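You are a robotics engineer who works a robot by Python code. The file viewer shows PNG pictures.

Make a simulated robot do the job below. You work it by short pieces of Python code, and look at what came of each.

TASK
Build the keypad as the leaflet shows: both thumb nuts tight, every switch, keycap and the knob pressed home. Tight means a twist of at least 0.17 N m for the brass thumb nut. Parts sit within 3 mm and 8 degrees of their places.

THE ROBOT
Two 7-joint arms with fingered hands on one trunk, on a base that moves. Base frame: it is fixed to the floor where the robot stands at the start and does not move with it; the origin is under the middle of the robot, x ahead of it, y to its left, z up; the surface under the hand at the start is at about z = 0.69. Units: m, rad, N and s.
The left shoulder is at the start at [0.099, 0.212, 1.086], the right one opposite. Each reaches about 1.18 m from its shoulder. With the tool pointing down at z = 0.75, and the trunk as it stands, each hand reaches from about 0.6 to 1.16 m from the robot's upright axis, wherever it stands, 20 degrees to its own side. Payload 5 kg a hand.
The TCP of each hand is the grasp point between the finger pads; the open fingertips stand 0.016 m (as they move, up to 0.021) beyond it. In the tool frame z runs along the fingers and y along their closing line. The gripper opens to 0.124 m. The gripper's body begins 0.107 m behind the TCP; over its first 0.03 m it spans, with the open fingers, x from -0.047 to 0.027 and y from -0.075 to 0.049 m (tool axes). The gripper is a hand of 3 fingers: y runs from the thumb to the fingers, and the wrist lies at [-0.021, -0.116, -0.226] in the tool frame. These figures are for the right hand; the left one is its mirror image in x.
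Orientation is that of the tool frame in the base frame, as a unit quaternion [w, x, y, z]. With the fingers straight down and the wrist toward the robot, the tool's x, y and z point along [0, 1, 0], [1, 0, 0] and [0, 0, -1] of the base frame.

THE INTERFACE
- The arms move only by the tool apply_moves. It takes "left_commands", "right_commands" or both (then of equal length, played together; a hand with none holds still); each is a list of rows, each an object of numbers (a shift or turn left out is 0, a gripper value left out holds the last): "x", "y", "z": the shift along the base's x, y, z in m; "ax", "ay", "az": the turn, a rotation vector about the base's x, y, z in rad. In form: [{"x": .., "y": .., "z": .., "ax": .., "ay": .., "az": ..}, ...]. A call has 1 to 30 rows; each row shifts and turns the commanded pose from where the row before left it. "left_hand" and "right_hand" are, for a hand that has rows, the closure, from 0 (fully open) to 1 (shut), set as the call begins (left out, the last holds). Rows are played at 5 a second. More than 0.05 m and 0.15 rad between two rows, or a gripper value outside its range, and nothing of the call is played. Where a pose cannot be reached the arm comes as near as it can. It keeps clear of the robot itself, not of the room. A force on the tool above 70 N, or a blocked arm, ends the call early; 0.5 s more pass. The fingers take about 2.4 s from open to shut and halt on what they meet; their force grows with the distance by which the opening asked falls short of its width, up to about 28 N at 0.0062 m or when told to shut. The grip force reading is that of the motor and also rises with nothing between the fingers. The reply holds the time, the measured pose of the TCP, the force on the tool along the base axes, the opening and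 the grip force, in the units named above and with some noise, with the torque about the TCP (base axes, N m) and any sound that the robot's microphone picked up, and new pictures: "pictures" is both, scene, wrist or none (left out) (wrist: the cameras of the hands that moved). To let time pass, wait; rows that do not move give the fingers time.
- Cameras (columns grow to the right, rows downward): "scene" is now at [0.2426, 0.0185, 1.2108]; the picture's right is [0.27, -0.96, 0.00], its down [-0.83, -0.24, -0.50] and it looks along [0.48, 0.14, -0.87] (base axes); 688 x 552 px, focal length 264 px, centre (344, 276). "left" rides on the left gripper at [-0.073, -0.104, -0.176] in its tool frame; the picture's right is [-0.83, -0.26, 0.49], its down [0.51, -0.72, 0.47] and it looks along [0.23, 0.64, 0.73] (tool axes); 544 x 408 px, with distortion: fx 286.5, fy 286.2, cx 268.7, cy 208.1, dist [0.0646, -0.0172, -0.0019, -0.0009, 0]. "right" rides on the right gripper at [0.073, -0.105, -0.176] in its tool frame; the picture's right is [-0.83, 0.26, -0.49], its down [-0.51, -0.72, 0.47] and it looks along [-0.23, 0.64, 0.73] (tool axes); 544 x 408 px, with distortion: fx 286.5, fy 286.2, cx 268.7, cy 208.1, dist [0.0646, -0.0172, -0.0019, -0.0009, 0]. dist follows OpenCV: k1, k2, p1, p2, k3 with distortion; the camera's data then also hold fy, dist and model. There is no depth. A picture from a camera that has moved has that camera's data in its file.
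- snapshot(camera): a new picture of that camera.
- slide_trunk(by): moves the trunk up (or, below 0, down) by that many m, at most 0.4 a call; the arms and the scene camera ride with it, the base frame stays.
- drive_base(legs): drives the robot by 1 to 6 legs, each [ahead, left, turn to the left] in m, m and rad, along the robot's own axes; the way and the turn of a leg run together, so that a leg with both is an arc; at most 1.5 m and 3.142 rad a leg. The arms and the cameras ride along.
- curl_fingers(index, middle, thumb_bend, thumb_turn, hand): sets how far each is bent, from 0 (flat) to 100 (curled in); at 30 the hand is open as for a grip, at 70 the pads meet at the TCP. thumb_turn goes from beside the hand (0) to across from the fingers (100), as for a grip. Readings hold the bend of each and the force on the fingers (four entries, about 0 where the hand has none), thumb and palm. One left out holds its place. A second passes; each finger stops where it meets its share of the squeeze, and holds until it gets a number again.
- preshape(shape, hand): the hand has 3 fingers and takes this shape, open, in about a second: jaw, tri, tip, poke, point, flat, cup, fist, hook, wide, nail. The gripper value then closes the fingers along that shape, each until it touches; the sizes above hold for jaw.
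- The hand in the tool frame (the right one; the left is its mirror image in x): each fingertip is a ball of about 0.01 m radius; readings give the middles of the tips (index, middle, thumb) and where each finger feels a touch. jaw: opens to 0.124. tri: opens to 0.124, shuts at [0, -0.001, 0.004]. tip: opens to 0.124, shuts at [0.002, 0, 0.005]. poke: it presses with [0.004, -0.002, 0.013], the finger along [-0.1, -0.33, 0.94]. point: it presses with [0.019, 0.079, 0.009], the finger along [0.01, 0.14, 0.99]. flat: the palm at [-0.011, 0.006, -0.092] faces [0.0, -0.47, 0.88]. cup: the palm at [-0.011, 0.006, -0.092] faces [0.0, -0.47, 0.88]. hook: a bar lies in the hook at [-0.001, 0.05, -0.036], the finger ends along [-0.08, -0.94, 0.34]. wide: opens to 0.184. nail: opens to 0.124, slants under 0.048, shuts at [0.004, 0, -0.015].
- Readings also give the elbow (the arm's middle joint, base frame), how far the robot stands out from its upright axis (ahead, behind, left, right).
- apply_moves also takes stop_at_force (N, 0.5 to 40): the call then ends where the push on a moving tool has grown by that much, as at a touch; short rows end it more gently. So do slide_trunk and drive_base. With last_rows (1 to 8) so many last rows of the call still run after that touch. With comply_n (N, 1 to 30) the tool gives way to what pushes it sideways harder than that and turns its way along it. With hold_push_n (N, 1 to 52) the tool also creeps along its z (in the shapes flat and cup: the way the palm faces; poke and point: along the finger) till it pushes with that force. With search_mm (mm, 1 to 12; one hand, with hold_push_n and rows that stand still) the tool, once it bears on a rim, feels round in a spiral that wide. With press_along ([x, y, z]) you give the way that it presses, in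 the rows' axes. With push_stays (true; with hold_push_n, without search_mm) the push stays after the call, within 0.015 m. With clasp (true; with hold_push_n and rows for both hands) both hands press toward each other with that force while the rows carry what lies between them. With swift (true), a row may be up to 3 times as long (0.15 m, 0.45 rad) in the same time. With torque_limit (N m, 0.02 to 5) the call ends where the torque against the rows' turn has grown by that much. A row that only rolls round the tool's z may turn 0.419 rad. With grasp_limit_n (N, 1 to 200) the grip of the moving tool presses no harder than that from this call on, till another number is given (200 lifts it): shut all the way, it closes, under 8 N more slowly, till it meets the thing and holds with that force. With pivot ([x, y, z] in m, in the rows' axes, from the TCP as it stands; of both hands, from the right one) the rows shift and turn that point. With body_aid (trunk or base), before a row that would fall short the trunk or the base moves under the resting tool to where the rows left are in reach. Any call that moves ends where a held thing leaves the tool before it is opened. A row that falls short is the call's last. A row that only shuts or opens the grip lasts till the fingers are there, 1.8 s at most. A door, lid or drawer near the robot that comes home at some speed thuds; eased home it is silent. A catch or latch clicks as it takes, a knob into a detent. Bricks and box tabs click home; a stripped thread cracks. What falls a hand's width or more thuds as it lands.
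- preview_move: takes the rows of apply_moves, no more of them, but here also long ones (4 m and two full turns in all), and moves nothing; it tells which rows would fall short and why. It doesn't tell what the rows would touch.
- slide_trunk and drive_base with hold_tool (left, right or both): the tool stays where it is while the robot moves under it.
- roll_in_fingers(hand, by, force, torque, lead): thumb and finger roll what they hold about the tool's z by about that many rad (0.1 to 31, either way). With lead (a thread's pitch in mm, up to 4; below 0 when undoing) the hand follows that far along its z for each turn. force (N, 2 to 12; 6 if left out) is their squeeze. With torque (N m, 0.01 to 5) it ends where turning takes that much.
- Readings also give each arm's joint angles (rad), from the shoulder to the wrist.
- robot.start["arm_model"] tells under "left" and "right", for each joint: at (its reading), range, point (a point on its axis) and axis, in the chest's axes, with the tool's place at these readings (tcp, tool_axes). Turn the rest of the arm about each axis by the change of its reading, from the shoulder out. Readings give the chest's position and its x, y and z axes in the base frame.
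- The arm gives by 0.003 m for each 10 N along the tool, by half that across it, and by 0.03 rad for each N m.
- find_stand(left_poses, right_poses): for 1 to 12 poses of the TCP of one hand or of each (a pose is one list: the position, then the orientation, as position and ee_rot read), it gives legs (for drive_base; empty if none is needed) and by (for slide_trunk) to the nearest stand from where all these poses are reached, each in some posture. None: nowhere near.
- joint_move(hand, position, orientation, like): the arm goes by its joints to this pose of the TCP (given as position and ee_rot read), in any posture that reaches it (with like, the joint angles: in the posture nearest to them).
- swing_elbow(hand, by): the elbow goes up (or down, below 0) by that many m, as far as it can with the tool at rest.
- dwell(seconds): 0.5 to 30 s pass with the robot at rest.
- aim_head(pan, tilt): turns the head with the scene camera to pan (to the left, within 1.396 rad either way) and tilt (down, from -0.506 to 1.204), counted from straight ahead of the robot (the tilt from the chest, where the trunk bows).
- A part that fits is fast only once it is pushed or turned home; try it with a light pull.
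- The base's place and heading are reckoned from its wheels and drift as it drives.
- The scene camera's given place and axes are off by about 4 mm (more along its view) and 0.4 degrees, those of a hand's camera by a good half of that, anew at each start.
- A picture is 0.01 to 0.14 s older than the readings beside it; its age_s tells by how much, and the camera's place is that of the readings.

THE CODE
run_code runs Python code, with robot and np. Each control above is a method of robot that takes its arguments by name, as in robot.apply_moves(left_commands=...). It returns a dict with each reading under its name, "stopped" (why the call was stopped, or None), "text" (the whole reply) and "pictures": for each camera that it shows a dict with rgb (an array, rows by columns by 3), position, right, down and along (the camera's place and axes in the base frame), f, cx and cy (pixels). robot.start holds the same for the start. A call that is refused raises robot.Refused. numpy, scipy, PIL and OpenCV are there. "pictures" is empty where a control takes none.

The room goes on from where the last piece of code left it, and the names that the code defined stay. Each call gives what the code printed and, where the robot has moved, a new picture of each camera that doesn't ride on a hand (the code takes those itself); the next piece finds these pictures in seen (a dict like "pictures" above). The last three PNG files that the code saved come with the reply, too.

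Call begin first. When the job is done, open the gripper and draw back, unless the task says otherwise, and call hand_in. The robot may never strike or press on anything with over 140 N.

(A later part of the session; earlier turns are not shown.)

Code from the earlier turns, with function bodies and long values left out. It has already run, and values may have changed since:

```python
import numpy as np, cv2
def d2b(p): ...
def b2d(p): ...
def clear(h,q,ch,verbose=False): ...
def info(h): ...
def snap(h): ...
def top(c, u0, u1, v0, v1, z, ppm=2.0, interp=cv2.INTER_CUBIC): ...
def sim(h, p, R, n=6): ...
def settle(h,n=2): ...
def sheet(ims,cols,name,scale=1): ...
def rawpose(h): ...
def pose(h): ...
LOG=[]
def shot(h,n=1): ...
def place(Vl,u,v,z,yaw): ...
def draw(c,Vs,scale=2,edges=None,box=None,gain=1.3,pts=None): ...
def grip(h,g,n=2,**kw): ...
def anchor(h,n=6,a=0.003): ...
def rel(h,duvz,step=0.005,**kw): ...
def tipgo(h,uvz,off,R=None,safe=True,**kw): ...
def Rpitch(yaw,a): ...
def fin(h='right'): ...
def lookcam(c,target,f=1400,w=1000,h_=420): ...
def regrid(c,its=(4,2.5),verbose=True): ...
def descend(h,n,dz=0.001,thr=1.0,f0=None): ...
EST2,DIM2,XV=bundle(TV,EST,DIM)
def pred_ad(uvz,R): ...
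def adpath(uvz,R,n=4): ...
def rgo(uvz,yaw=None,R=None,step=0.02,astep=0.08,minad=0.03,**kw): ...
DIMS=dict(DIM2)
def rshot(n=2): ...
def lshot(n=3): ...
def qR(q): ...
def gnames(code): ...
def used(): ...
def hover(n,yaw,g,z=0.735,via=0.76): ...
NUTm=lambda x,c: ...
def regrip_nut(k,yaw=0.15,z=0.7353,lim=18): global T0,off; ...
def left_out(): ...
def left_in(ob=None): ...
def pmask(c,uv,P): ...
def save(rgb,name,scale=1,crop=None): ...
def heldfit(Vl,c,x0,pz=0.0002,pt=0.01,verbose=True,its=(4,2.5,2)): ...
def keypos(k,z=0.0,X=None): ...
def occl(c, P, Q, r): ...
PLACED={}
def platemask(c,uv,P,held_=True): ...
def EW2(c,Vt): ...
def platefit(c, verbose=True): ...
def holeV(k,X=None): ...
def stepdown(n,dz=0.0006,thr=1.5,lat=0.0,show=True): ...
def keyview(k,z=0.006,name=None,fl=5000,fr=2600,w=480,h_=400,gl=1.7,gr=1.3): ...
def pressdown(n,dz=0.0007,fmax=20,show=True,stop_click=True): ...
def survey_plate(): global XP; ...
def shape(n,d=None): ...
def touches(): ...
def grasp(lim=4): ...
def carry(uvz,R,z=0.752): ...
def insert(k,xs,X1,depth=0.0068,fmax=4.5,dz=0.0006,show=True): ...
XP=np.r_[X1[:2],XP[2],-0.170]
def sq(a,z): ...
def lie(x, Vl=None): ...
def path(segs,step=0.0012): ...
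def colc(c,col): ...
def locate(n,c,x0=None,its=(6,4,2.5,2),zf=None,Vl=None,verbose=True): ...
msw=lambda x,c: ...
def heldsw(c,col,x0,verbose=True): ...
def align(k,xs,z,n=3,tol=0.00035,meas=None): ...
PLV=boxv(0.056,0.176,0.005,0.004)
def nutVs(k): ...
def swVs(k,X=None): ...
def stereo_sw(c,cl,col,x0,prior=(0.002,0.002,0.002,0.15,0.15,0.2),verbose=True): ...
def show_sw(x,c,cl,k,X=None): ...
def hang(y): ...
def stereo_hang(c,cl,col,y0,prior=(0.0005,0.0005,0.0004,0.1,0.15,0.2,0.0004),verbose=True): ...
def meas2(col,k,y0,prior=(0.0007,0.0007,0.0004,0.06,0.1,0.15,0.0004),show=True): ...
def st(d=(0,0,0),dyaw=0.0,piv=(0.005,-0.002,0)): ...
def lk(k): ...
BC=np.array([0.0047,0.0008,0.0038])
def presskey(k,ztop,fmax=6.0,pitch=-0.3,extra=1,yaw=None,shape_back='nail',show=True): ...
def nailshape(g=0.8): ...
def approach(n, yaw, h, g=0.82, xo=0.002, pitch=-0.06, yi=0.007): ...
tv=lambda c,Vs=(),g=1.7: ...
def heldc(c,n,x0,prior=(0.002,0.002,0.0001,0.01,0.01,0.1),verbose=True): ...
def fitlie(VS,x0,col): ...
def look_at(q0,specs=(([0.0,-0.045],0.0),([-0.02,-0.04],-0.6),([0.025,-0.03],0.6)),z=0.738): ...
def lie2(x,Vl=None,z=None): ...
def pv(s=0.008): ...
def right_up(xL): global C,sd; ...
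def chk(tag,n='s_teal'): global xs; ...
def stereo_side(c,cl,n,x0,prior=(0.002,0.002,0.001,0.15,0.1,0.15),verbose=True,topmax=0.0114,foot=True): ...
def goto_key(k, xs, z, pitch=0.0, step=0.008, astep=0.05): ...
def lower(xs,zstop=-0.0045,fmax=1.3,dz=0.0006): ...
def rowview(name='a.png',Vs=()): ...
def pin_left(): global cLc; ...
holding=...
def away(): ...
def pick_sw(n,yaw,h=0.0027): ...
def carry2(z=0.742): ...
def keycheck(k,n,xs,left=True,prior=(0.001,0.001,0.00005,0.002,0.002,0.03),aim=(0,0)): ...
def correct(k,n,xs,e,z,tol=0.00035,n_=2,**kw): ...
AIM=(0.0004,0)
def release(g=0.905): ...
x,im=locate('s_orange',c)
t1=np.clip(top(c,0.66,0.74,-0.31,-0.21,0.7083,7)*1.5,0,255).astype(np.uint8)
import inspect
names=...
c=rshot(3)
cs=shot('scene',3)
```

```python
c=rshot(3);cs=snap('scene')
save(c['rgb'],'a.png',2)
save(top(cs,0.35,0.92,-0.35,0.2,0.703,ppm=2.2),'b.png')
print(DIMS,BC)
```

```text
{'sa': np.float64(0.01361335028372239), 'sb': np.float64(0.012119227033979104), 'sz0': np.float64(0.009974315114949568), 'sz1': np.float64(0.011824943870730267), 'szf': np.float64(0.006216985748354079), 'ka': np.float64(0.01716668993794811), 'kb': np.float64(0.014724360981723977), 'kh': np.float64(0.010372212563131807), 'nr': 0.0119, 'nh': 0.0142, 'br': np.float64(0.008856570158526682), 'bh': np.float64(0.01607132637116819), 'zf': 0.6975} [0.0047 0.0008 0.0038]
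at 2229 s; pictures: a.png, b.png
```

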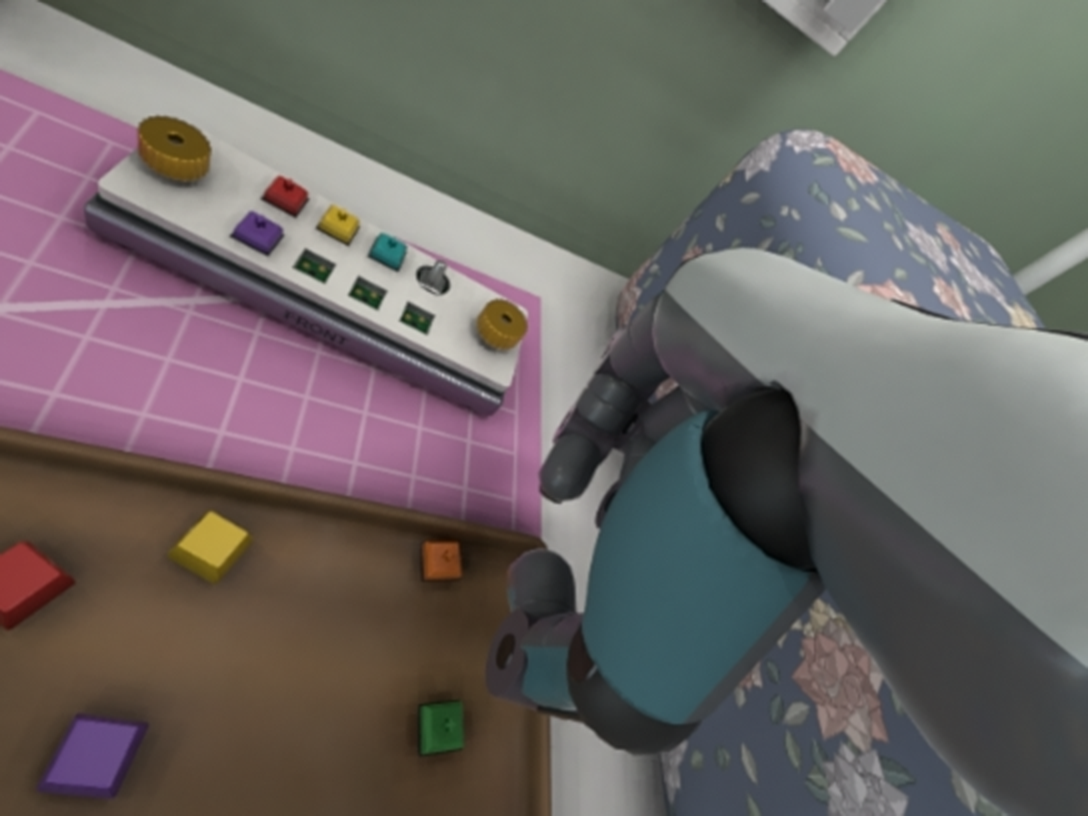

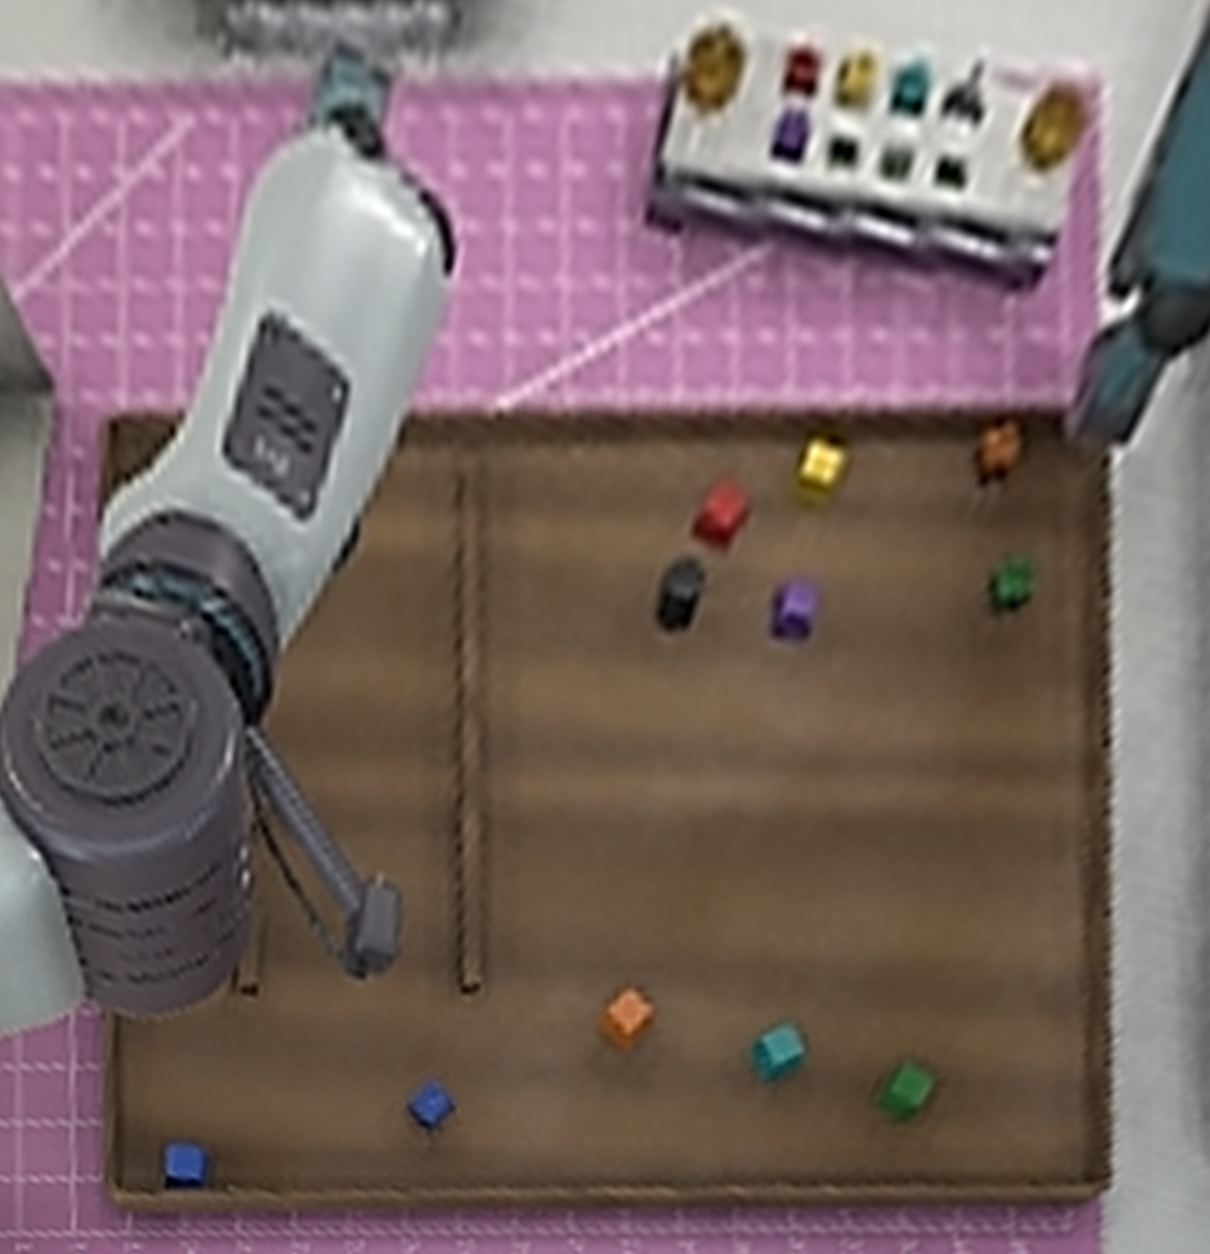

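```python
n='s_orange';x=np.array(EST2[n]);ims=[]
for y in (0.19,0.0,-0.1):
    print(y,pred_ad([x[0],x[1],0.705],Rpitch(y,-0.06)),pred_ad([0.60,-0.21,0.705],Rpitch(y,-0.06)))
grip('right',0.88,2)
rgo([x[0],x[1],0.745],R=Rpitch(x[2],-0.06),mincl=0.008);rgo([x[0],x[1],0.722],R=Rpitch(x[2],-0.06),step=0.008,mincl=0.008);anchor('right',4);settle('right',3)
c=rshot(3);x,im=locate(n,c,x);ims.append(im);print(x)
o_=np.array([0.002,-0.0012,-0.0053])
tipgo('right',[x[0],x[1],0.698+0.018],o_,R=Rpitch(x[2],-0.06),step=0.004,mincl=0.008);settle('right',3)
c=rshot(3);x,im=locate(n,c,x);ims.append(im);print(x);fin();EST2[n]=x
ims.append(tv(c))
sheet(ims,3,'a.png');save(c['rgb'],'b.png',2)
```

```text
0.19 (0.182, (np.float64(0.016), 'bolster', 'fore'), np.float64(0.0)) (0.163, (np.float64(0.047), 'bolster', 'fore'), np.float64(0.0))
0.0 (0.157, (np.float64(0.036), 'bolster', 'fore'), np.float64(0.0)) (0.144, (np.float64(0.051), 'bolster', 'fore'), np.float64(0.0))
-0.1 (0.144, (np.float64(0.047), 'bolster', 'fore'), np.float64(0.0)) (0.136, (np.float64(0.052), 'bolster', 'fore'), np.float64(0.0))
fit n 16 med|e| 0.23 inl 1.00 [ 0.7013 -0.248   0.093 ]
[ 0.7013 -0.248   0.093 ]
fit n 17 med|e| 0.07 inl 1.00 [ 0.701  -0.2478  0.1672]
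[ 0.701  -0.2478  0.1672]
  gap 0.015 ff [0.1, 0.0, 0.0, 0.0, 0.0, 0.0] tips [[4.7, 18.2, -14.6], [3.5, -18.5, -16.4]] z 0.7108 F [0.0, -0.5, 0.2] grip 0.0 t 2237.3
at 2237 s; pictures: scene, a.png, b.png
```

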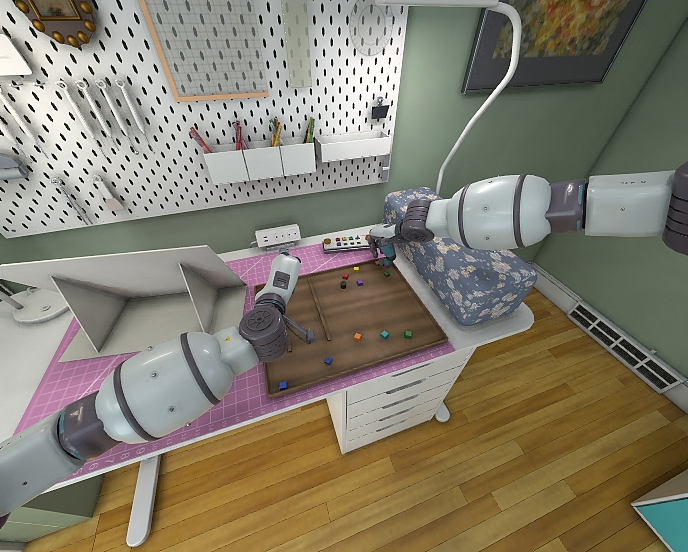

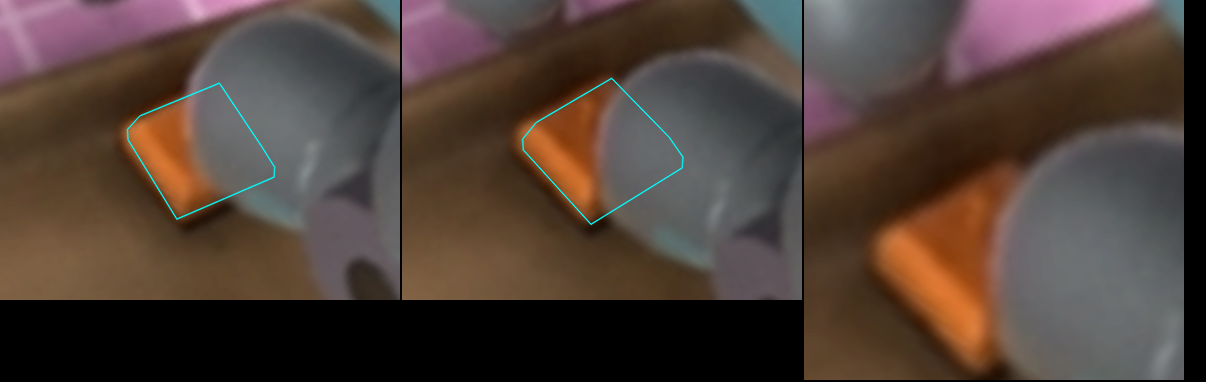

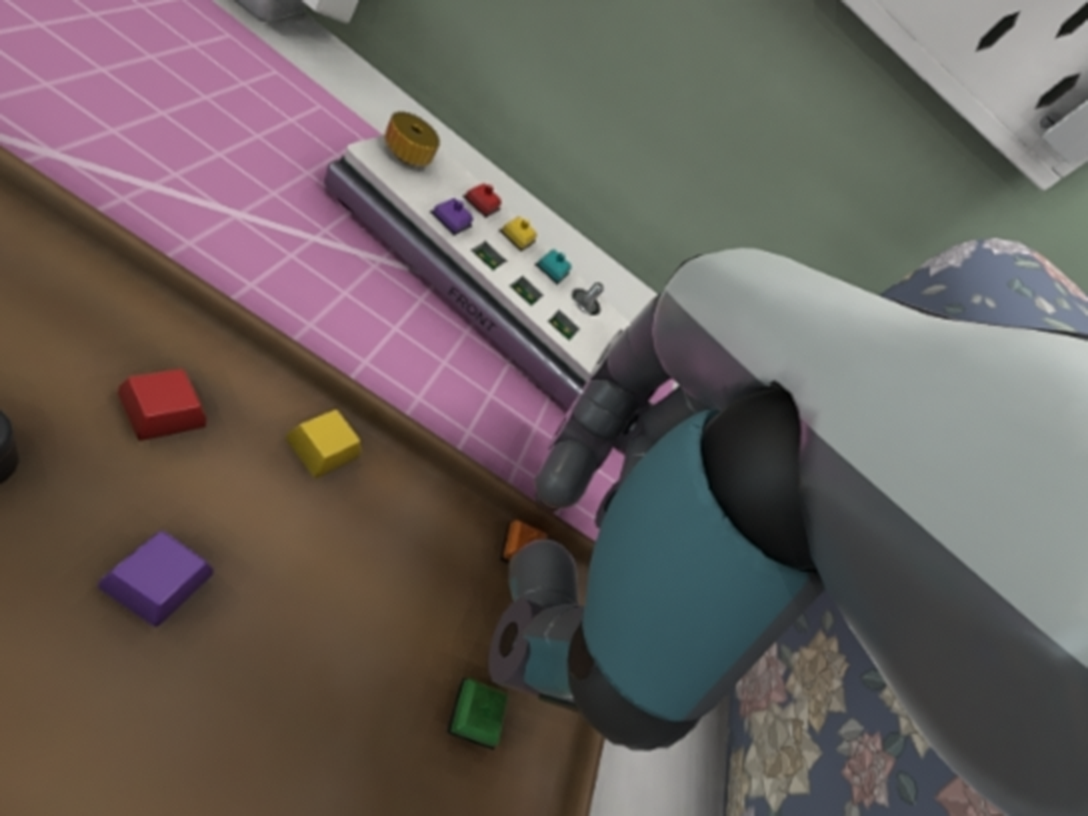

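```python
x=np.array([0.7011,-0.2477,0.17])
tipgo('right',[x[0],x[1],0.698+0.016],o_,R=Rpitch(x[2],-0.06),step=0.002,astep=0.03,mincl=0.008)
descend('right',4,0.0009,0.35);settle('right',2)
c=rshot(3);x,im=locate(n,c,x);ims=[im];fin()
grip('right',1.0,6,grasp_limit_n=4);fin();print(touches())
c=rshot(2);ims.append(tv(c));sheet(ims,3,'a.png')
```

```text
[([0.0, 0.0, 0.0], -0.7), ([0.1, 0.0, 0.0], -0.4), ([0.1, 0.1, 0.0], 0.7), ([0.0, 0.0, 0.0], 0.5)]
fit n 19 med|e| 0.22 inl 0.95 [ 0.7013 -0.2479  0.1232]
  gap 0.015 ff [0.0, 0.0, 0.0, 0.0, 0.0, 0.0] tips [[4.7, 18.2, -14.6], [3.5, -18.5, -16.4]] z 0.7065 F [0.7, -0.5, 0.0] grip 0.1 t 2241.1
  gap 0.0 ff [5.1, 0.1, 0.1, 0.0, 4.9, 0.1] tips [[6.9, 6.9, -13.6], [4.1, -11.7, -16.9]] z 0.7064 F [0.6, 0.2, 0.8] grip 4.1 t 2243.1
[[0.0008, 0.0, -0.0073], None, [0.0006, -0.0043, -0.007]]
at 2243 s; pictures: scene, a.png
```

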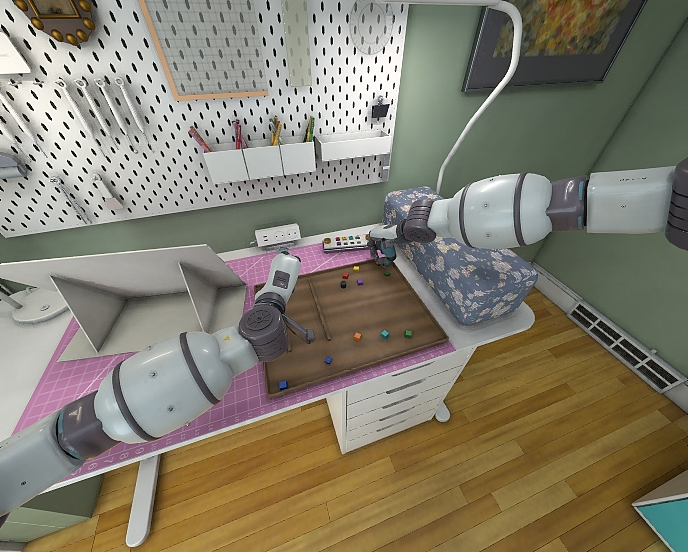

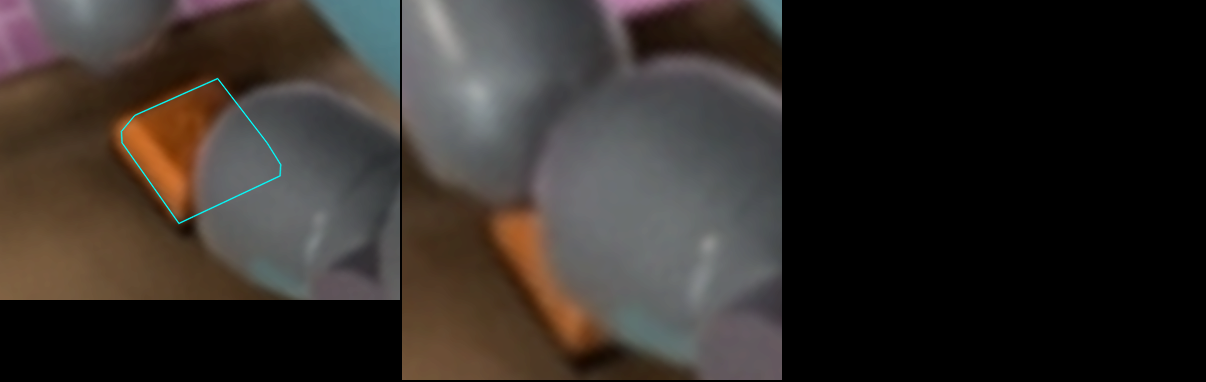

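```python
p0=b2d(pose('right')[0])
rel('right',[0,0,0.002],0.001);holding(1.0)
rel('right',[-0.018,0.03,0],0.008);holding(1.0);print(touches())
rel('right',[-0.085,0.005,0],0.012);holding(1.0);print(touches())
rel('right',[0,0,-0.0018],0.001);settle('right',2);print(touches())
c=rshot(2);ims=[tv(c)]
grip('right',0.86,4);rel('right',[0,0,0.012],0.004)
EST2['s_orange']=np.array([0.7012-0.103,-0.2478+0.035,0.16])
grip('right',0.82,2);settle('right',2)
c=rshot(3);x,im=locate('s_orange',c);ims.append(im);sheet(ims,3,'a.png');save(c['rgb'],'b.png',2)
```

```text
[[0.0016, -0.0003, -0.0071], None, [0.0015, -0.0039, -0.0073]]
[[0.0021, 0.0004, -0.0071], None, [0.0012, -0.0039, -0.0071]]
[[0.0015, -0.0003, -0.0073], None, [0.0007, -0.0042, -0.0076]]
fit n 21 med|e| 0.24 inl 1.00 [ 0.5952 -0.212   0.0256]
at 2253 s; pictures: scene, a.png, b.png
```

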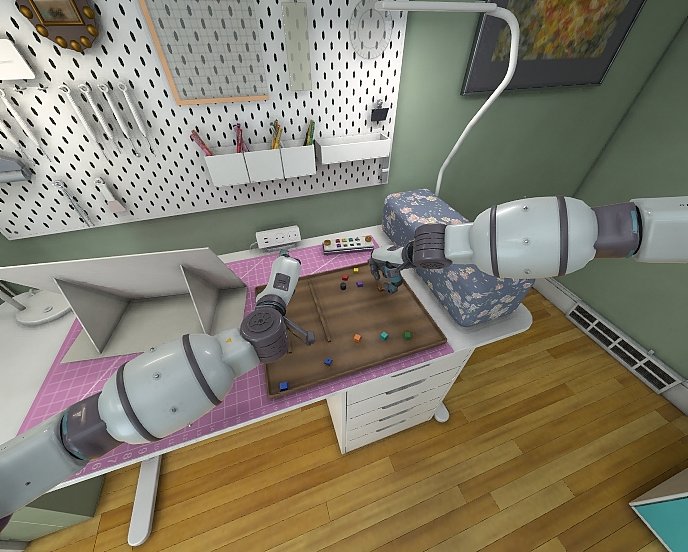

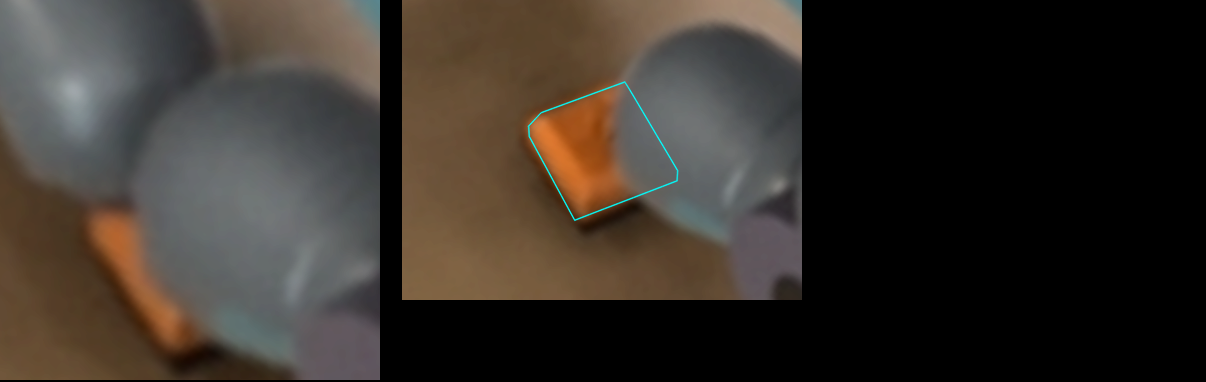

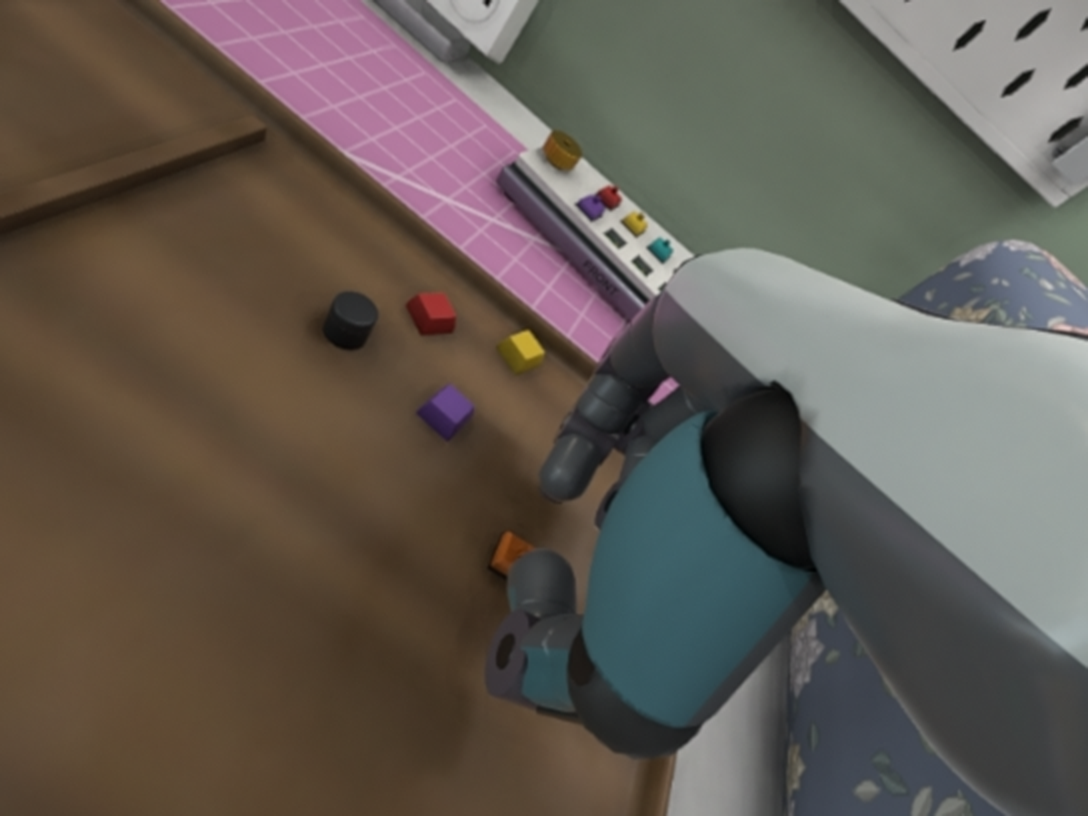

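```python
EST2['s_orange']=x
xs,ims=pick_sw('s_orange',0.03);print(xs);sheet(ims,4,'a.png')
```

```text
[([0.0, 0.0, 0.1], -0.1), ([0.0, 0.0, 0.0], 0.1), ([0.0, 0.0, 0.1], 1.1), ([0.0, 0.0, 0.0], 0.2), ([0.0, 0.0, 0.1], 0.1), ([0.0, 0.0, 0.1], 0.2), ([0.1, 0.0, 0.0], 0.4), ([0.0, 0.0, 0.1], 0.1), ([0.0, 0.1, 0.0], -0.8)]
fit n 22 med|e| 0.09 inl 1.00 [ 0.5957 -0.2125  0.067 ]
foot in tool [ 3.5  -1.51 -3.42 59.28 -1.59 24.05] ff [0.0, 0.0, 0.1, 0.0, 0.0, 0.0]
  gap 0.0079 ff [3.6, 0.1, 0.0, 0.0, 3.7, 0.1] tips [[5.1, 11.5, -14.8], [3.0, -16.8, -16.1]] z 0.6937 F [0.3, -0.1, 2.4] grip 4.8 t 2270.1
touch index [ 4.1  5.5 -9.5] thumb [  3.8  -8.8 -11.7]
  gap 0.0069 ff [3.2, 0.1, 0.0, 0.0, 2.9, 0.0] tips [[5.1, 11.5, -14.8], [3.2, -17.6, -16.5]] z 0.6989 F [0.0, -0.1, 0.4] grip 4.2 t 2273.8
fit n 13 med|e| 0.12 inl 1.00 [ 0.0045 -0.0043 -0.0031  0.057  -0.     -0.0282]
[ 0.0045 -0.0043 -0.0031  0.057  -0.     -0.0282]
at 2274 s; pictures: scene, a.png
```

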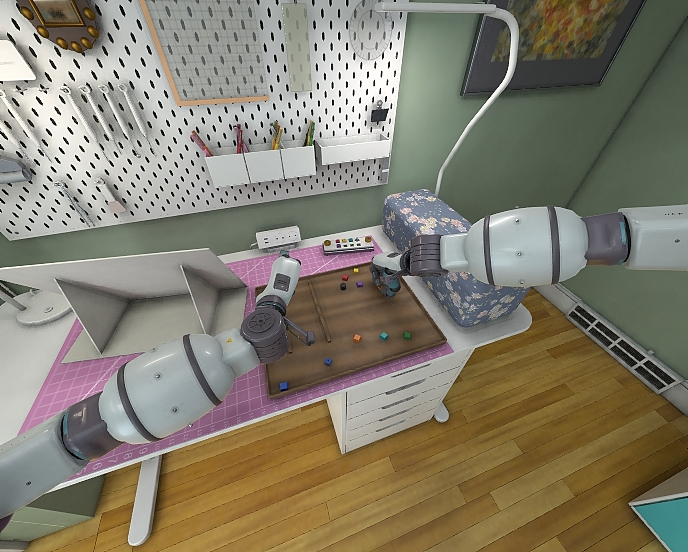

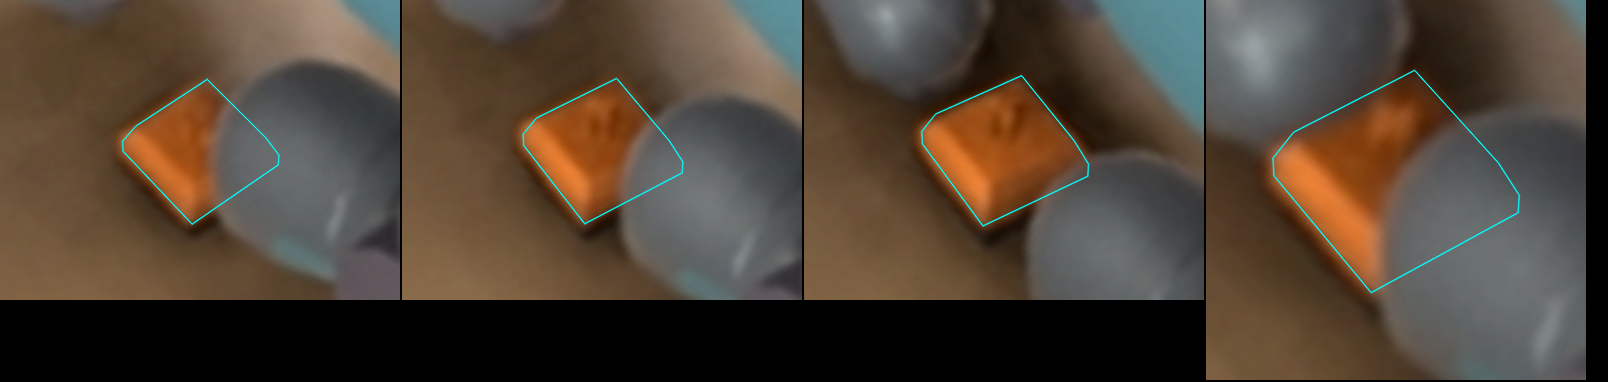

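```python
k='orange';n='s_orange'
carry2();goto_key(k,xs,0.021,pitch=-0.1);goto_key(k,xs,0.0055,pitch=-0.17);settle('right',3)
x,cg,X2,e,ims=keycheck(k,n,xs,aim=AIM)
x,cg,X2,e,ims2=correct(k,n,xs,e,0.003,aim=AIM);fin();print(X2)
sheet(ims+ims2,4,'a.png')
```

```text
foot-aim [-0.28  0.14  5.64] in hand [  4.5  -4.3  -3.1  57.   -0.  -34.1] [[0.0032, 0.0051, -0.0089], None, [0.0042, -0.0087, -0.0109]]
  foot-aim [-0.22  0.15  3.29] in hand [  4.5  -4.3  -3.1  57.   -0.  -36.5] [[0.0036, 0.0049, -0.0095], None, [0.0039, -0.0088, -0.0113]]
  gap 0.0069 ff [3.5, 0.0, 0.0, 0.0, 2.9, 0.0] tips [[5.1, 11.5, -14.8], [3.2, -17.6, -16.5]] z 0.7202 F [-0.4, 0.5, 0.7] grip 3.8 t 2283.7
[ 0.8276 -0.1855  0.719  -0.172 ]
at 2284 s; pictures: scene, a.png
```

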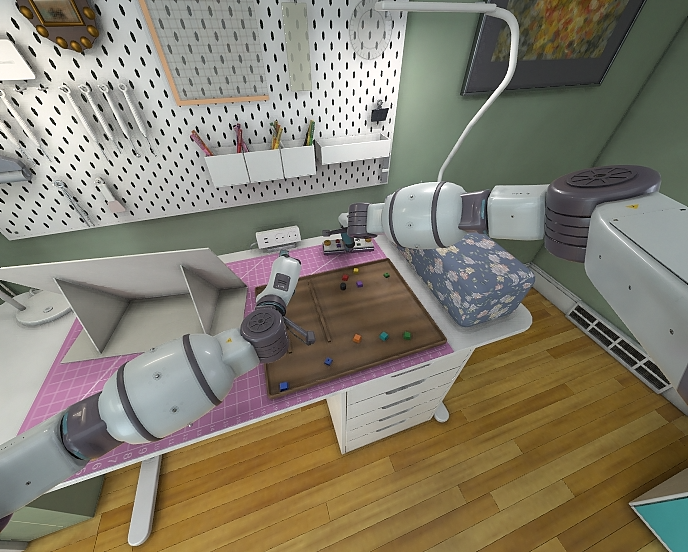

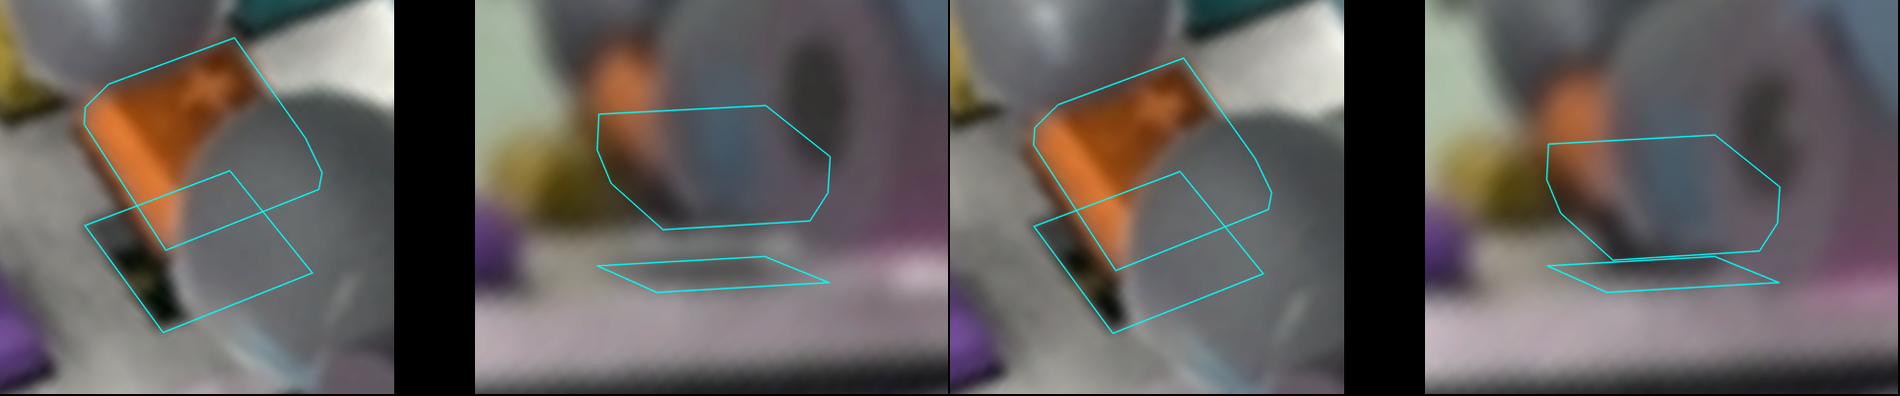

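```python
zf=lower(x,zstop=-0.0022,fmax=0.9);fin()
sheet(keyview(k),2,'a.png')
```

```text
foot z 2.4 [-0.1 -0.1  0. ] [3.5 2.8]
  foot z 1.8 [0.2 0.1 0.3] [3.6 2.9]
  foot z 1.2 [ 0.  -0.   0.3] [3.5 2.8]
  foot z 0.7 [-0.1  0.1  0.2] [2.8 2.7]
  foot z 0.2 [-0.1 -0.2  0. ] [3.2 2.4]
  foot z -0.3 [ 0.6 -0.   0.7] [3.8 2.3]
  foot z -0.9 [ 0.6 -0.2  1.7] [4.1 3.5]
[[0.0059, 0.004, -0.0099], None, [0.0028, -0.007, -0.01]]
  gap 0.0017 ff [4.1, 0.1, 0.1, 0.0, 3.5, 0.0] tips [[6.7, 8.3, -14.4], [3.5, -13.9, -16.9]] z 0.7172 F [-0.2, -0.4, 1.6] grip 3.8 t 2290.1
at 2290 s; pictures: scene, a.png
```

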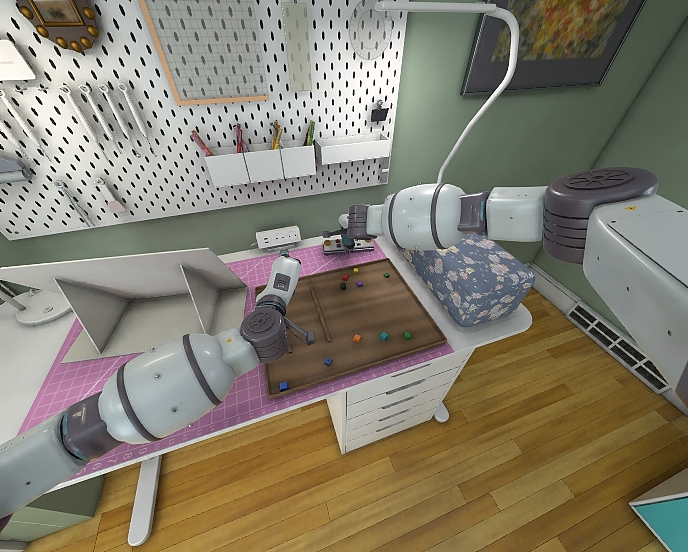

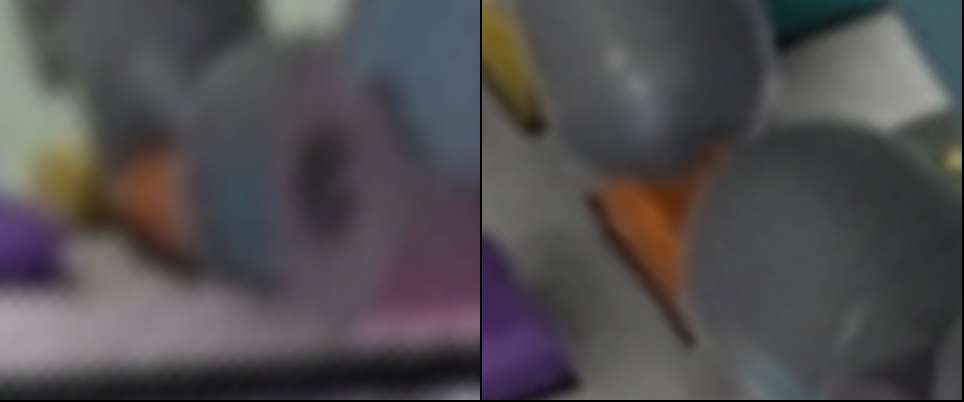

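```python
release();settle('right',2);PLACED[k]=0.010
sheet(keyview(k),2,'a.png')
```

```text
gap 0.0127 ff [0.1, 0.1, 0.0, 0.0, 0.1, 0.0] tips [[5.3, 15.8, -13.3], [2.8, -17.2, -17.2]] z 0.7173 F [0.3, 0.4, -0.7] grip 0.0 t 2291.7
at 2294 s; pictures: scene, a.png
```

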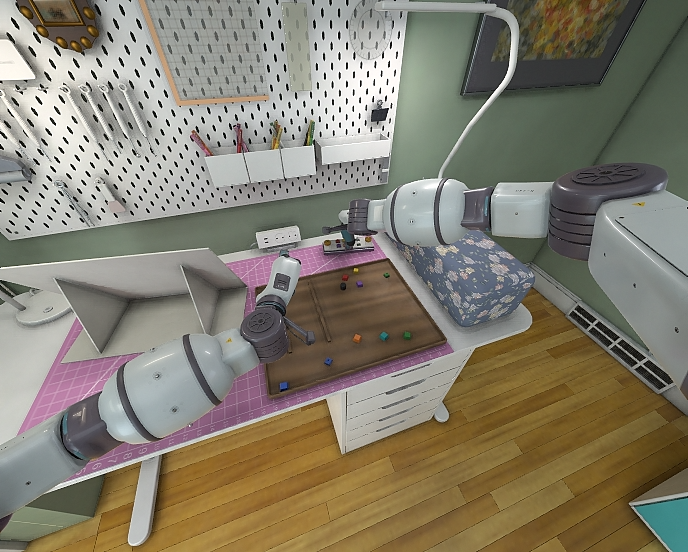

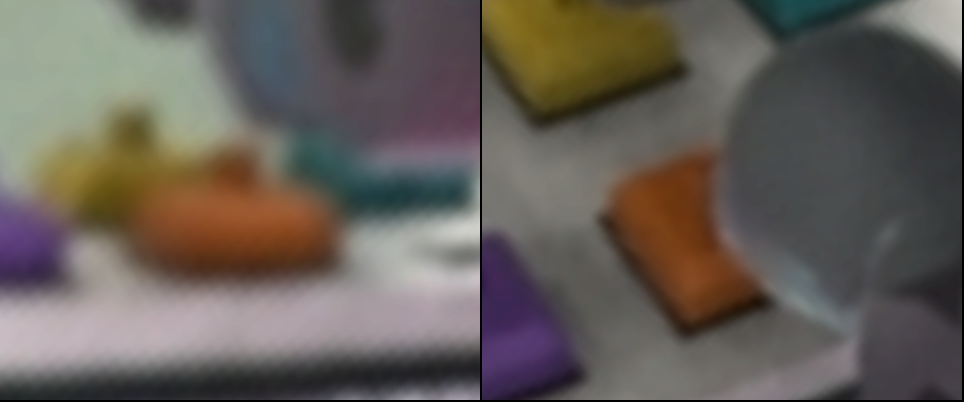

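```python
sn=presskey(k,0.0103,fmax=4.0,pitch=-0.25)
away();nailshape(0.82);rowview()
```

```text
z 0.7411 0.7408 [-0.4  0.   0.5] 0.6 [0.3 1.9 0. ]
  z 0.7403 0.7397 [ 0.7 -0.2  1.7] 2.0 [ 1.6 -0.4 -1.5]
  SOUND ['heard: snap']
  z 0.7396 0.7403 [ 6.2 -1.9  1.9] 8.5 [ 1.  -4.7 -2.4]
   ['right_touch: [[0.0048, -0.0008, 0.0116], -, -]']
orange snap True
at 2313 s; pictures: scene, a.png
```

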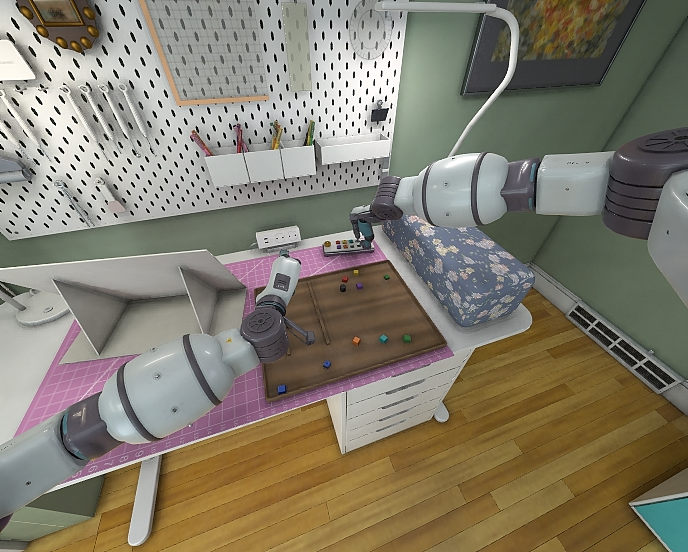

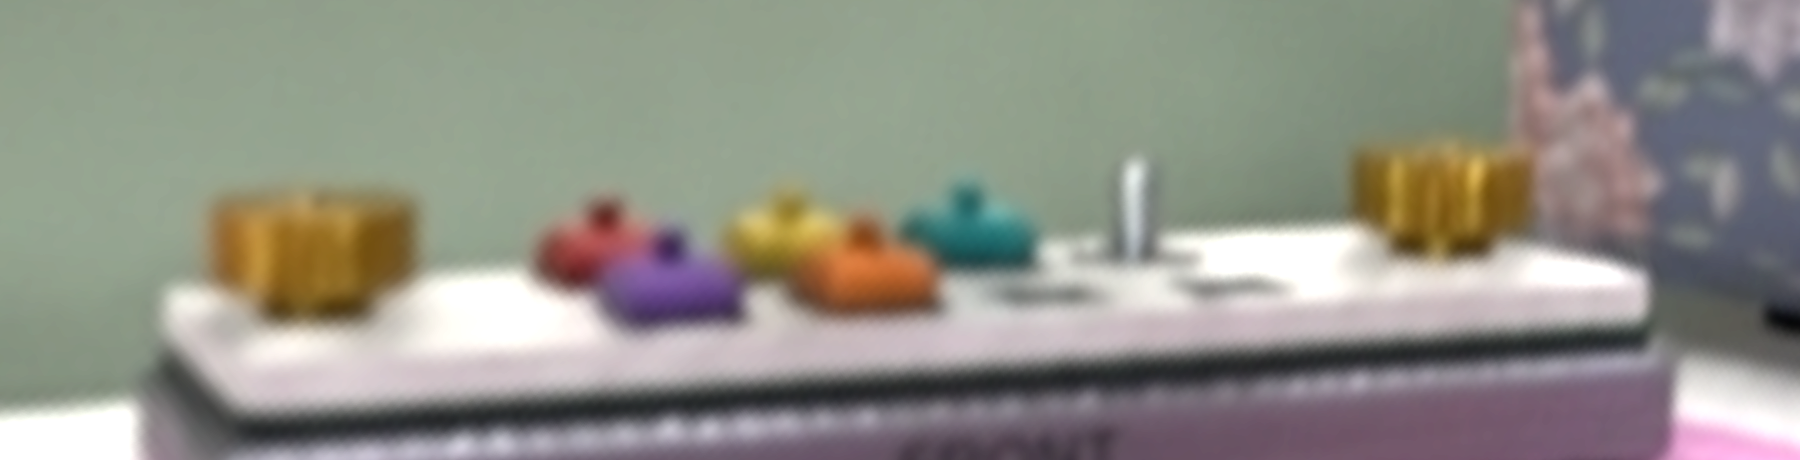

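```python
c=rshot(3);cg=regrid(c);X2=platefit(cg);print(X2,XP)
x=EST2['s_green']
for y in (0.147,0.1,0.05,-1.42):
    print(y,pred_ad([x[0],x[1],0.695],Rpitch(y,-0.06)))
```

```text
  regrid n 171 tool shift [ 7.19 -1.82  0.46] rot [-4.2 -2.5  9.2]
fit n 38 med|e| 0.07 inl 1.00 [ 0.8273 -0.1853  0.719  -0.1702]
[ 0.8273 -0.1853  0.719  -0.1702] [ 0.828  -0.1855  0.719  -0.1708]
0.147 (0.197, (np.float64(0.008), 'bolster', 'fore'), np.float64(0.0))
0.1 (0.191, (np.float64(0.013), 'bolster', 'fore'), np.float64(0.0))
0.05 (0.184, (np.float64(0.019), 'bolster', 'fore'), np.float64(0.0))
-1.42 (0.075, (np.float64(0.032), 'bolster', 'fing'), np.float64(0.0))
at 2313 s; pictures: none, as the robot has not moved
```

```python
print(LOG[-1][3])
anchor('right',4);settle('right',3)
for i in range(2):
    c=rshot(3);cg=regrid(c)
print(b2d(rawpose('right')[0]),b2d(pose('right')[0]))
cl=lshot(4)
save(draw(lookcam(cl,d2b([XP[0],XP[1],0.725]),3500,1800,460),[nutVs(0),nutVs(1),place(PLV,*XP[:4])],1,gain=1.6),'a.png')
save(draw(c,[nutVs(0),nutVs(1),place(PLV,*XP[:4])],2),'b.png')
```

```text
time_s: 2312.5
left_position: [0.6167, 0.2713, 0.7818]
left_ee_rot: [0.154, 0.67, 0.587, 0.428]
left_wrist_force: [0.2, -0.2, 0.1]
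left_mean force: [0.18, -0.16, -0.05]
left_ft_torque: [0.0, 0.03, -0.02]
left_finger_gap: 0.0137
left_grasp_force: 0.1
left_shape: jaw
left_bend: [66.0, 66.0, 65.0, 100.0]
left_finger forces: [0.0, 0.0, 0.1, 0.1, 0.1, 0.0]
left_fingertips: [[-0.0083, 0.0164, 0.0049], [0.0153, 0.0161, 0.0048], [-0.0004, -0.0174, 0.0031]]
left_joint angles: [1.384, 0.611, -1.293, 1.904, -0.59, -1.026, 1.127]
left_elbow: [0.0892, 0.5953, 0.8588]
right_position: [0.7965, 0.0463, 0.7566]
right_ee_rot: [0.019, 0.585, 0.811, 0.024]
right_wrist_force: [0.0, 0.9, 0.1]
right_mean force: [-0.04, 0.05, -0.11]
right_ft_torque: [0.03, -0.01, 0.02]
right_finger_gap: 0.023
right_grasp_force: 0.1
right_shape: nail
right_bend: [72.0, 93.0, 50.0, 100.0]
right_finger forces: [0.1, 0.1, 0.0, 0.0, 0.1, 0.0]
right_fingertips: [[0.0049, 0.0207, -0.0146], [-0.0134, -0.0042, -0.0571], [0.0027, -0.0207, -0.017]]
right_joint angles: [2.19, 0.737, -1.984, 1.426, 1.028, -0.677, 0.993]
right_elbow: [0.4008, -0.3217, 1.1351]
right joints allow a turn about the tool's z of: [2.443, -0.349]
trunk travel left (down, up): [-0.33, 0.234]
robot x, y, heading: [-0.1766, 0.0536, 0.255]
stands out: [1.009, 0.289, 0.542, 0.601]
chest position: [-0.1052, 0.0715, 1.1492]
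chest axes: [[0.8064, 0.2094, -0.553], [-0.2513, 0.9679, 0.0], [0.5353, 0.139, 0.8332]]
head pan, tilt: [-0.248, 0.75]
  regrid n 177 tool shift [ 7.12 -1.68  0.3 ] rot [-3.4 -2.6  9.8]
  regrid n 178 tool shift [ 7.12 -1.69  0.29] rot [-3.3 -2.6  9.8]
[ 0.7709 -0.2097  0.7557] [ 0.7701 -0.2098  0.7563]
at 2315 s; pictures: scene, a.png, b.png
```

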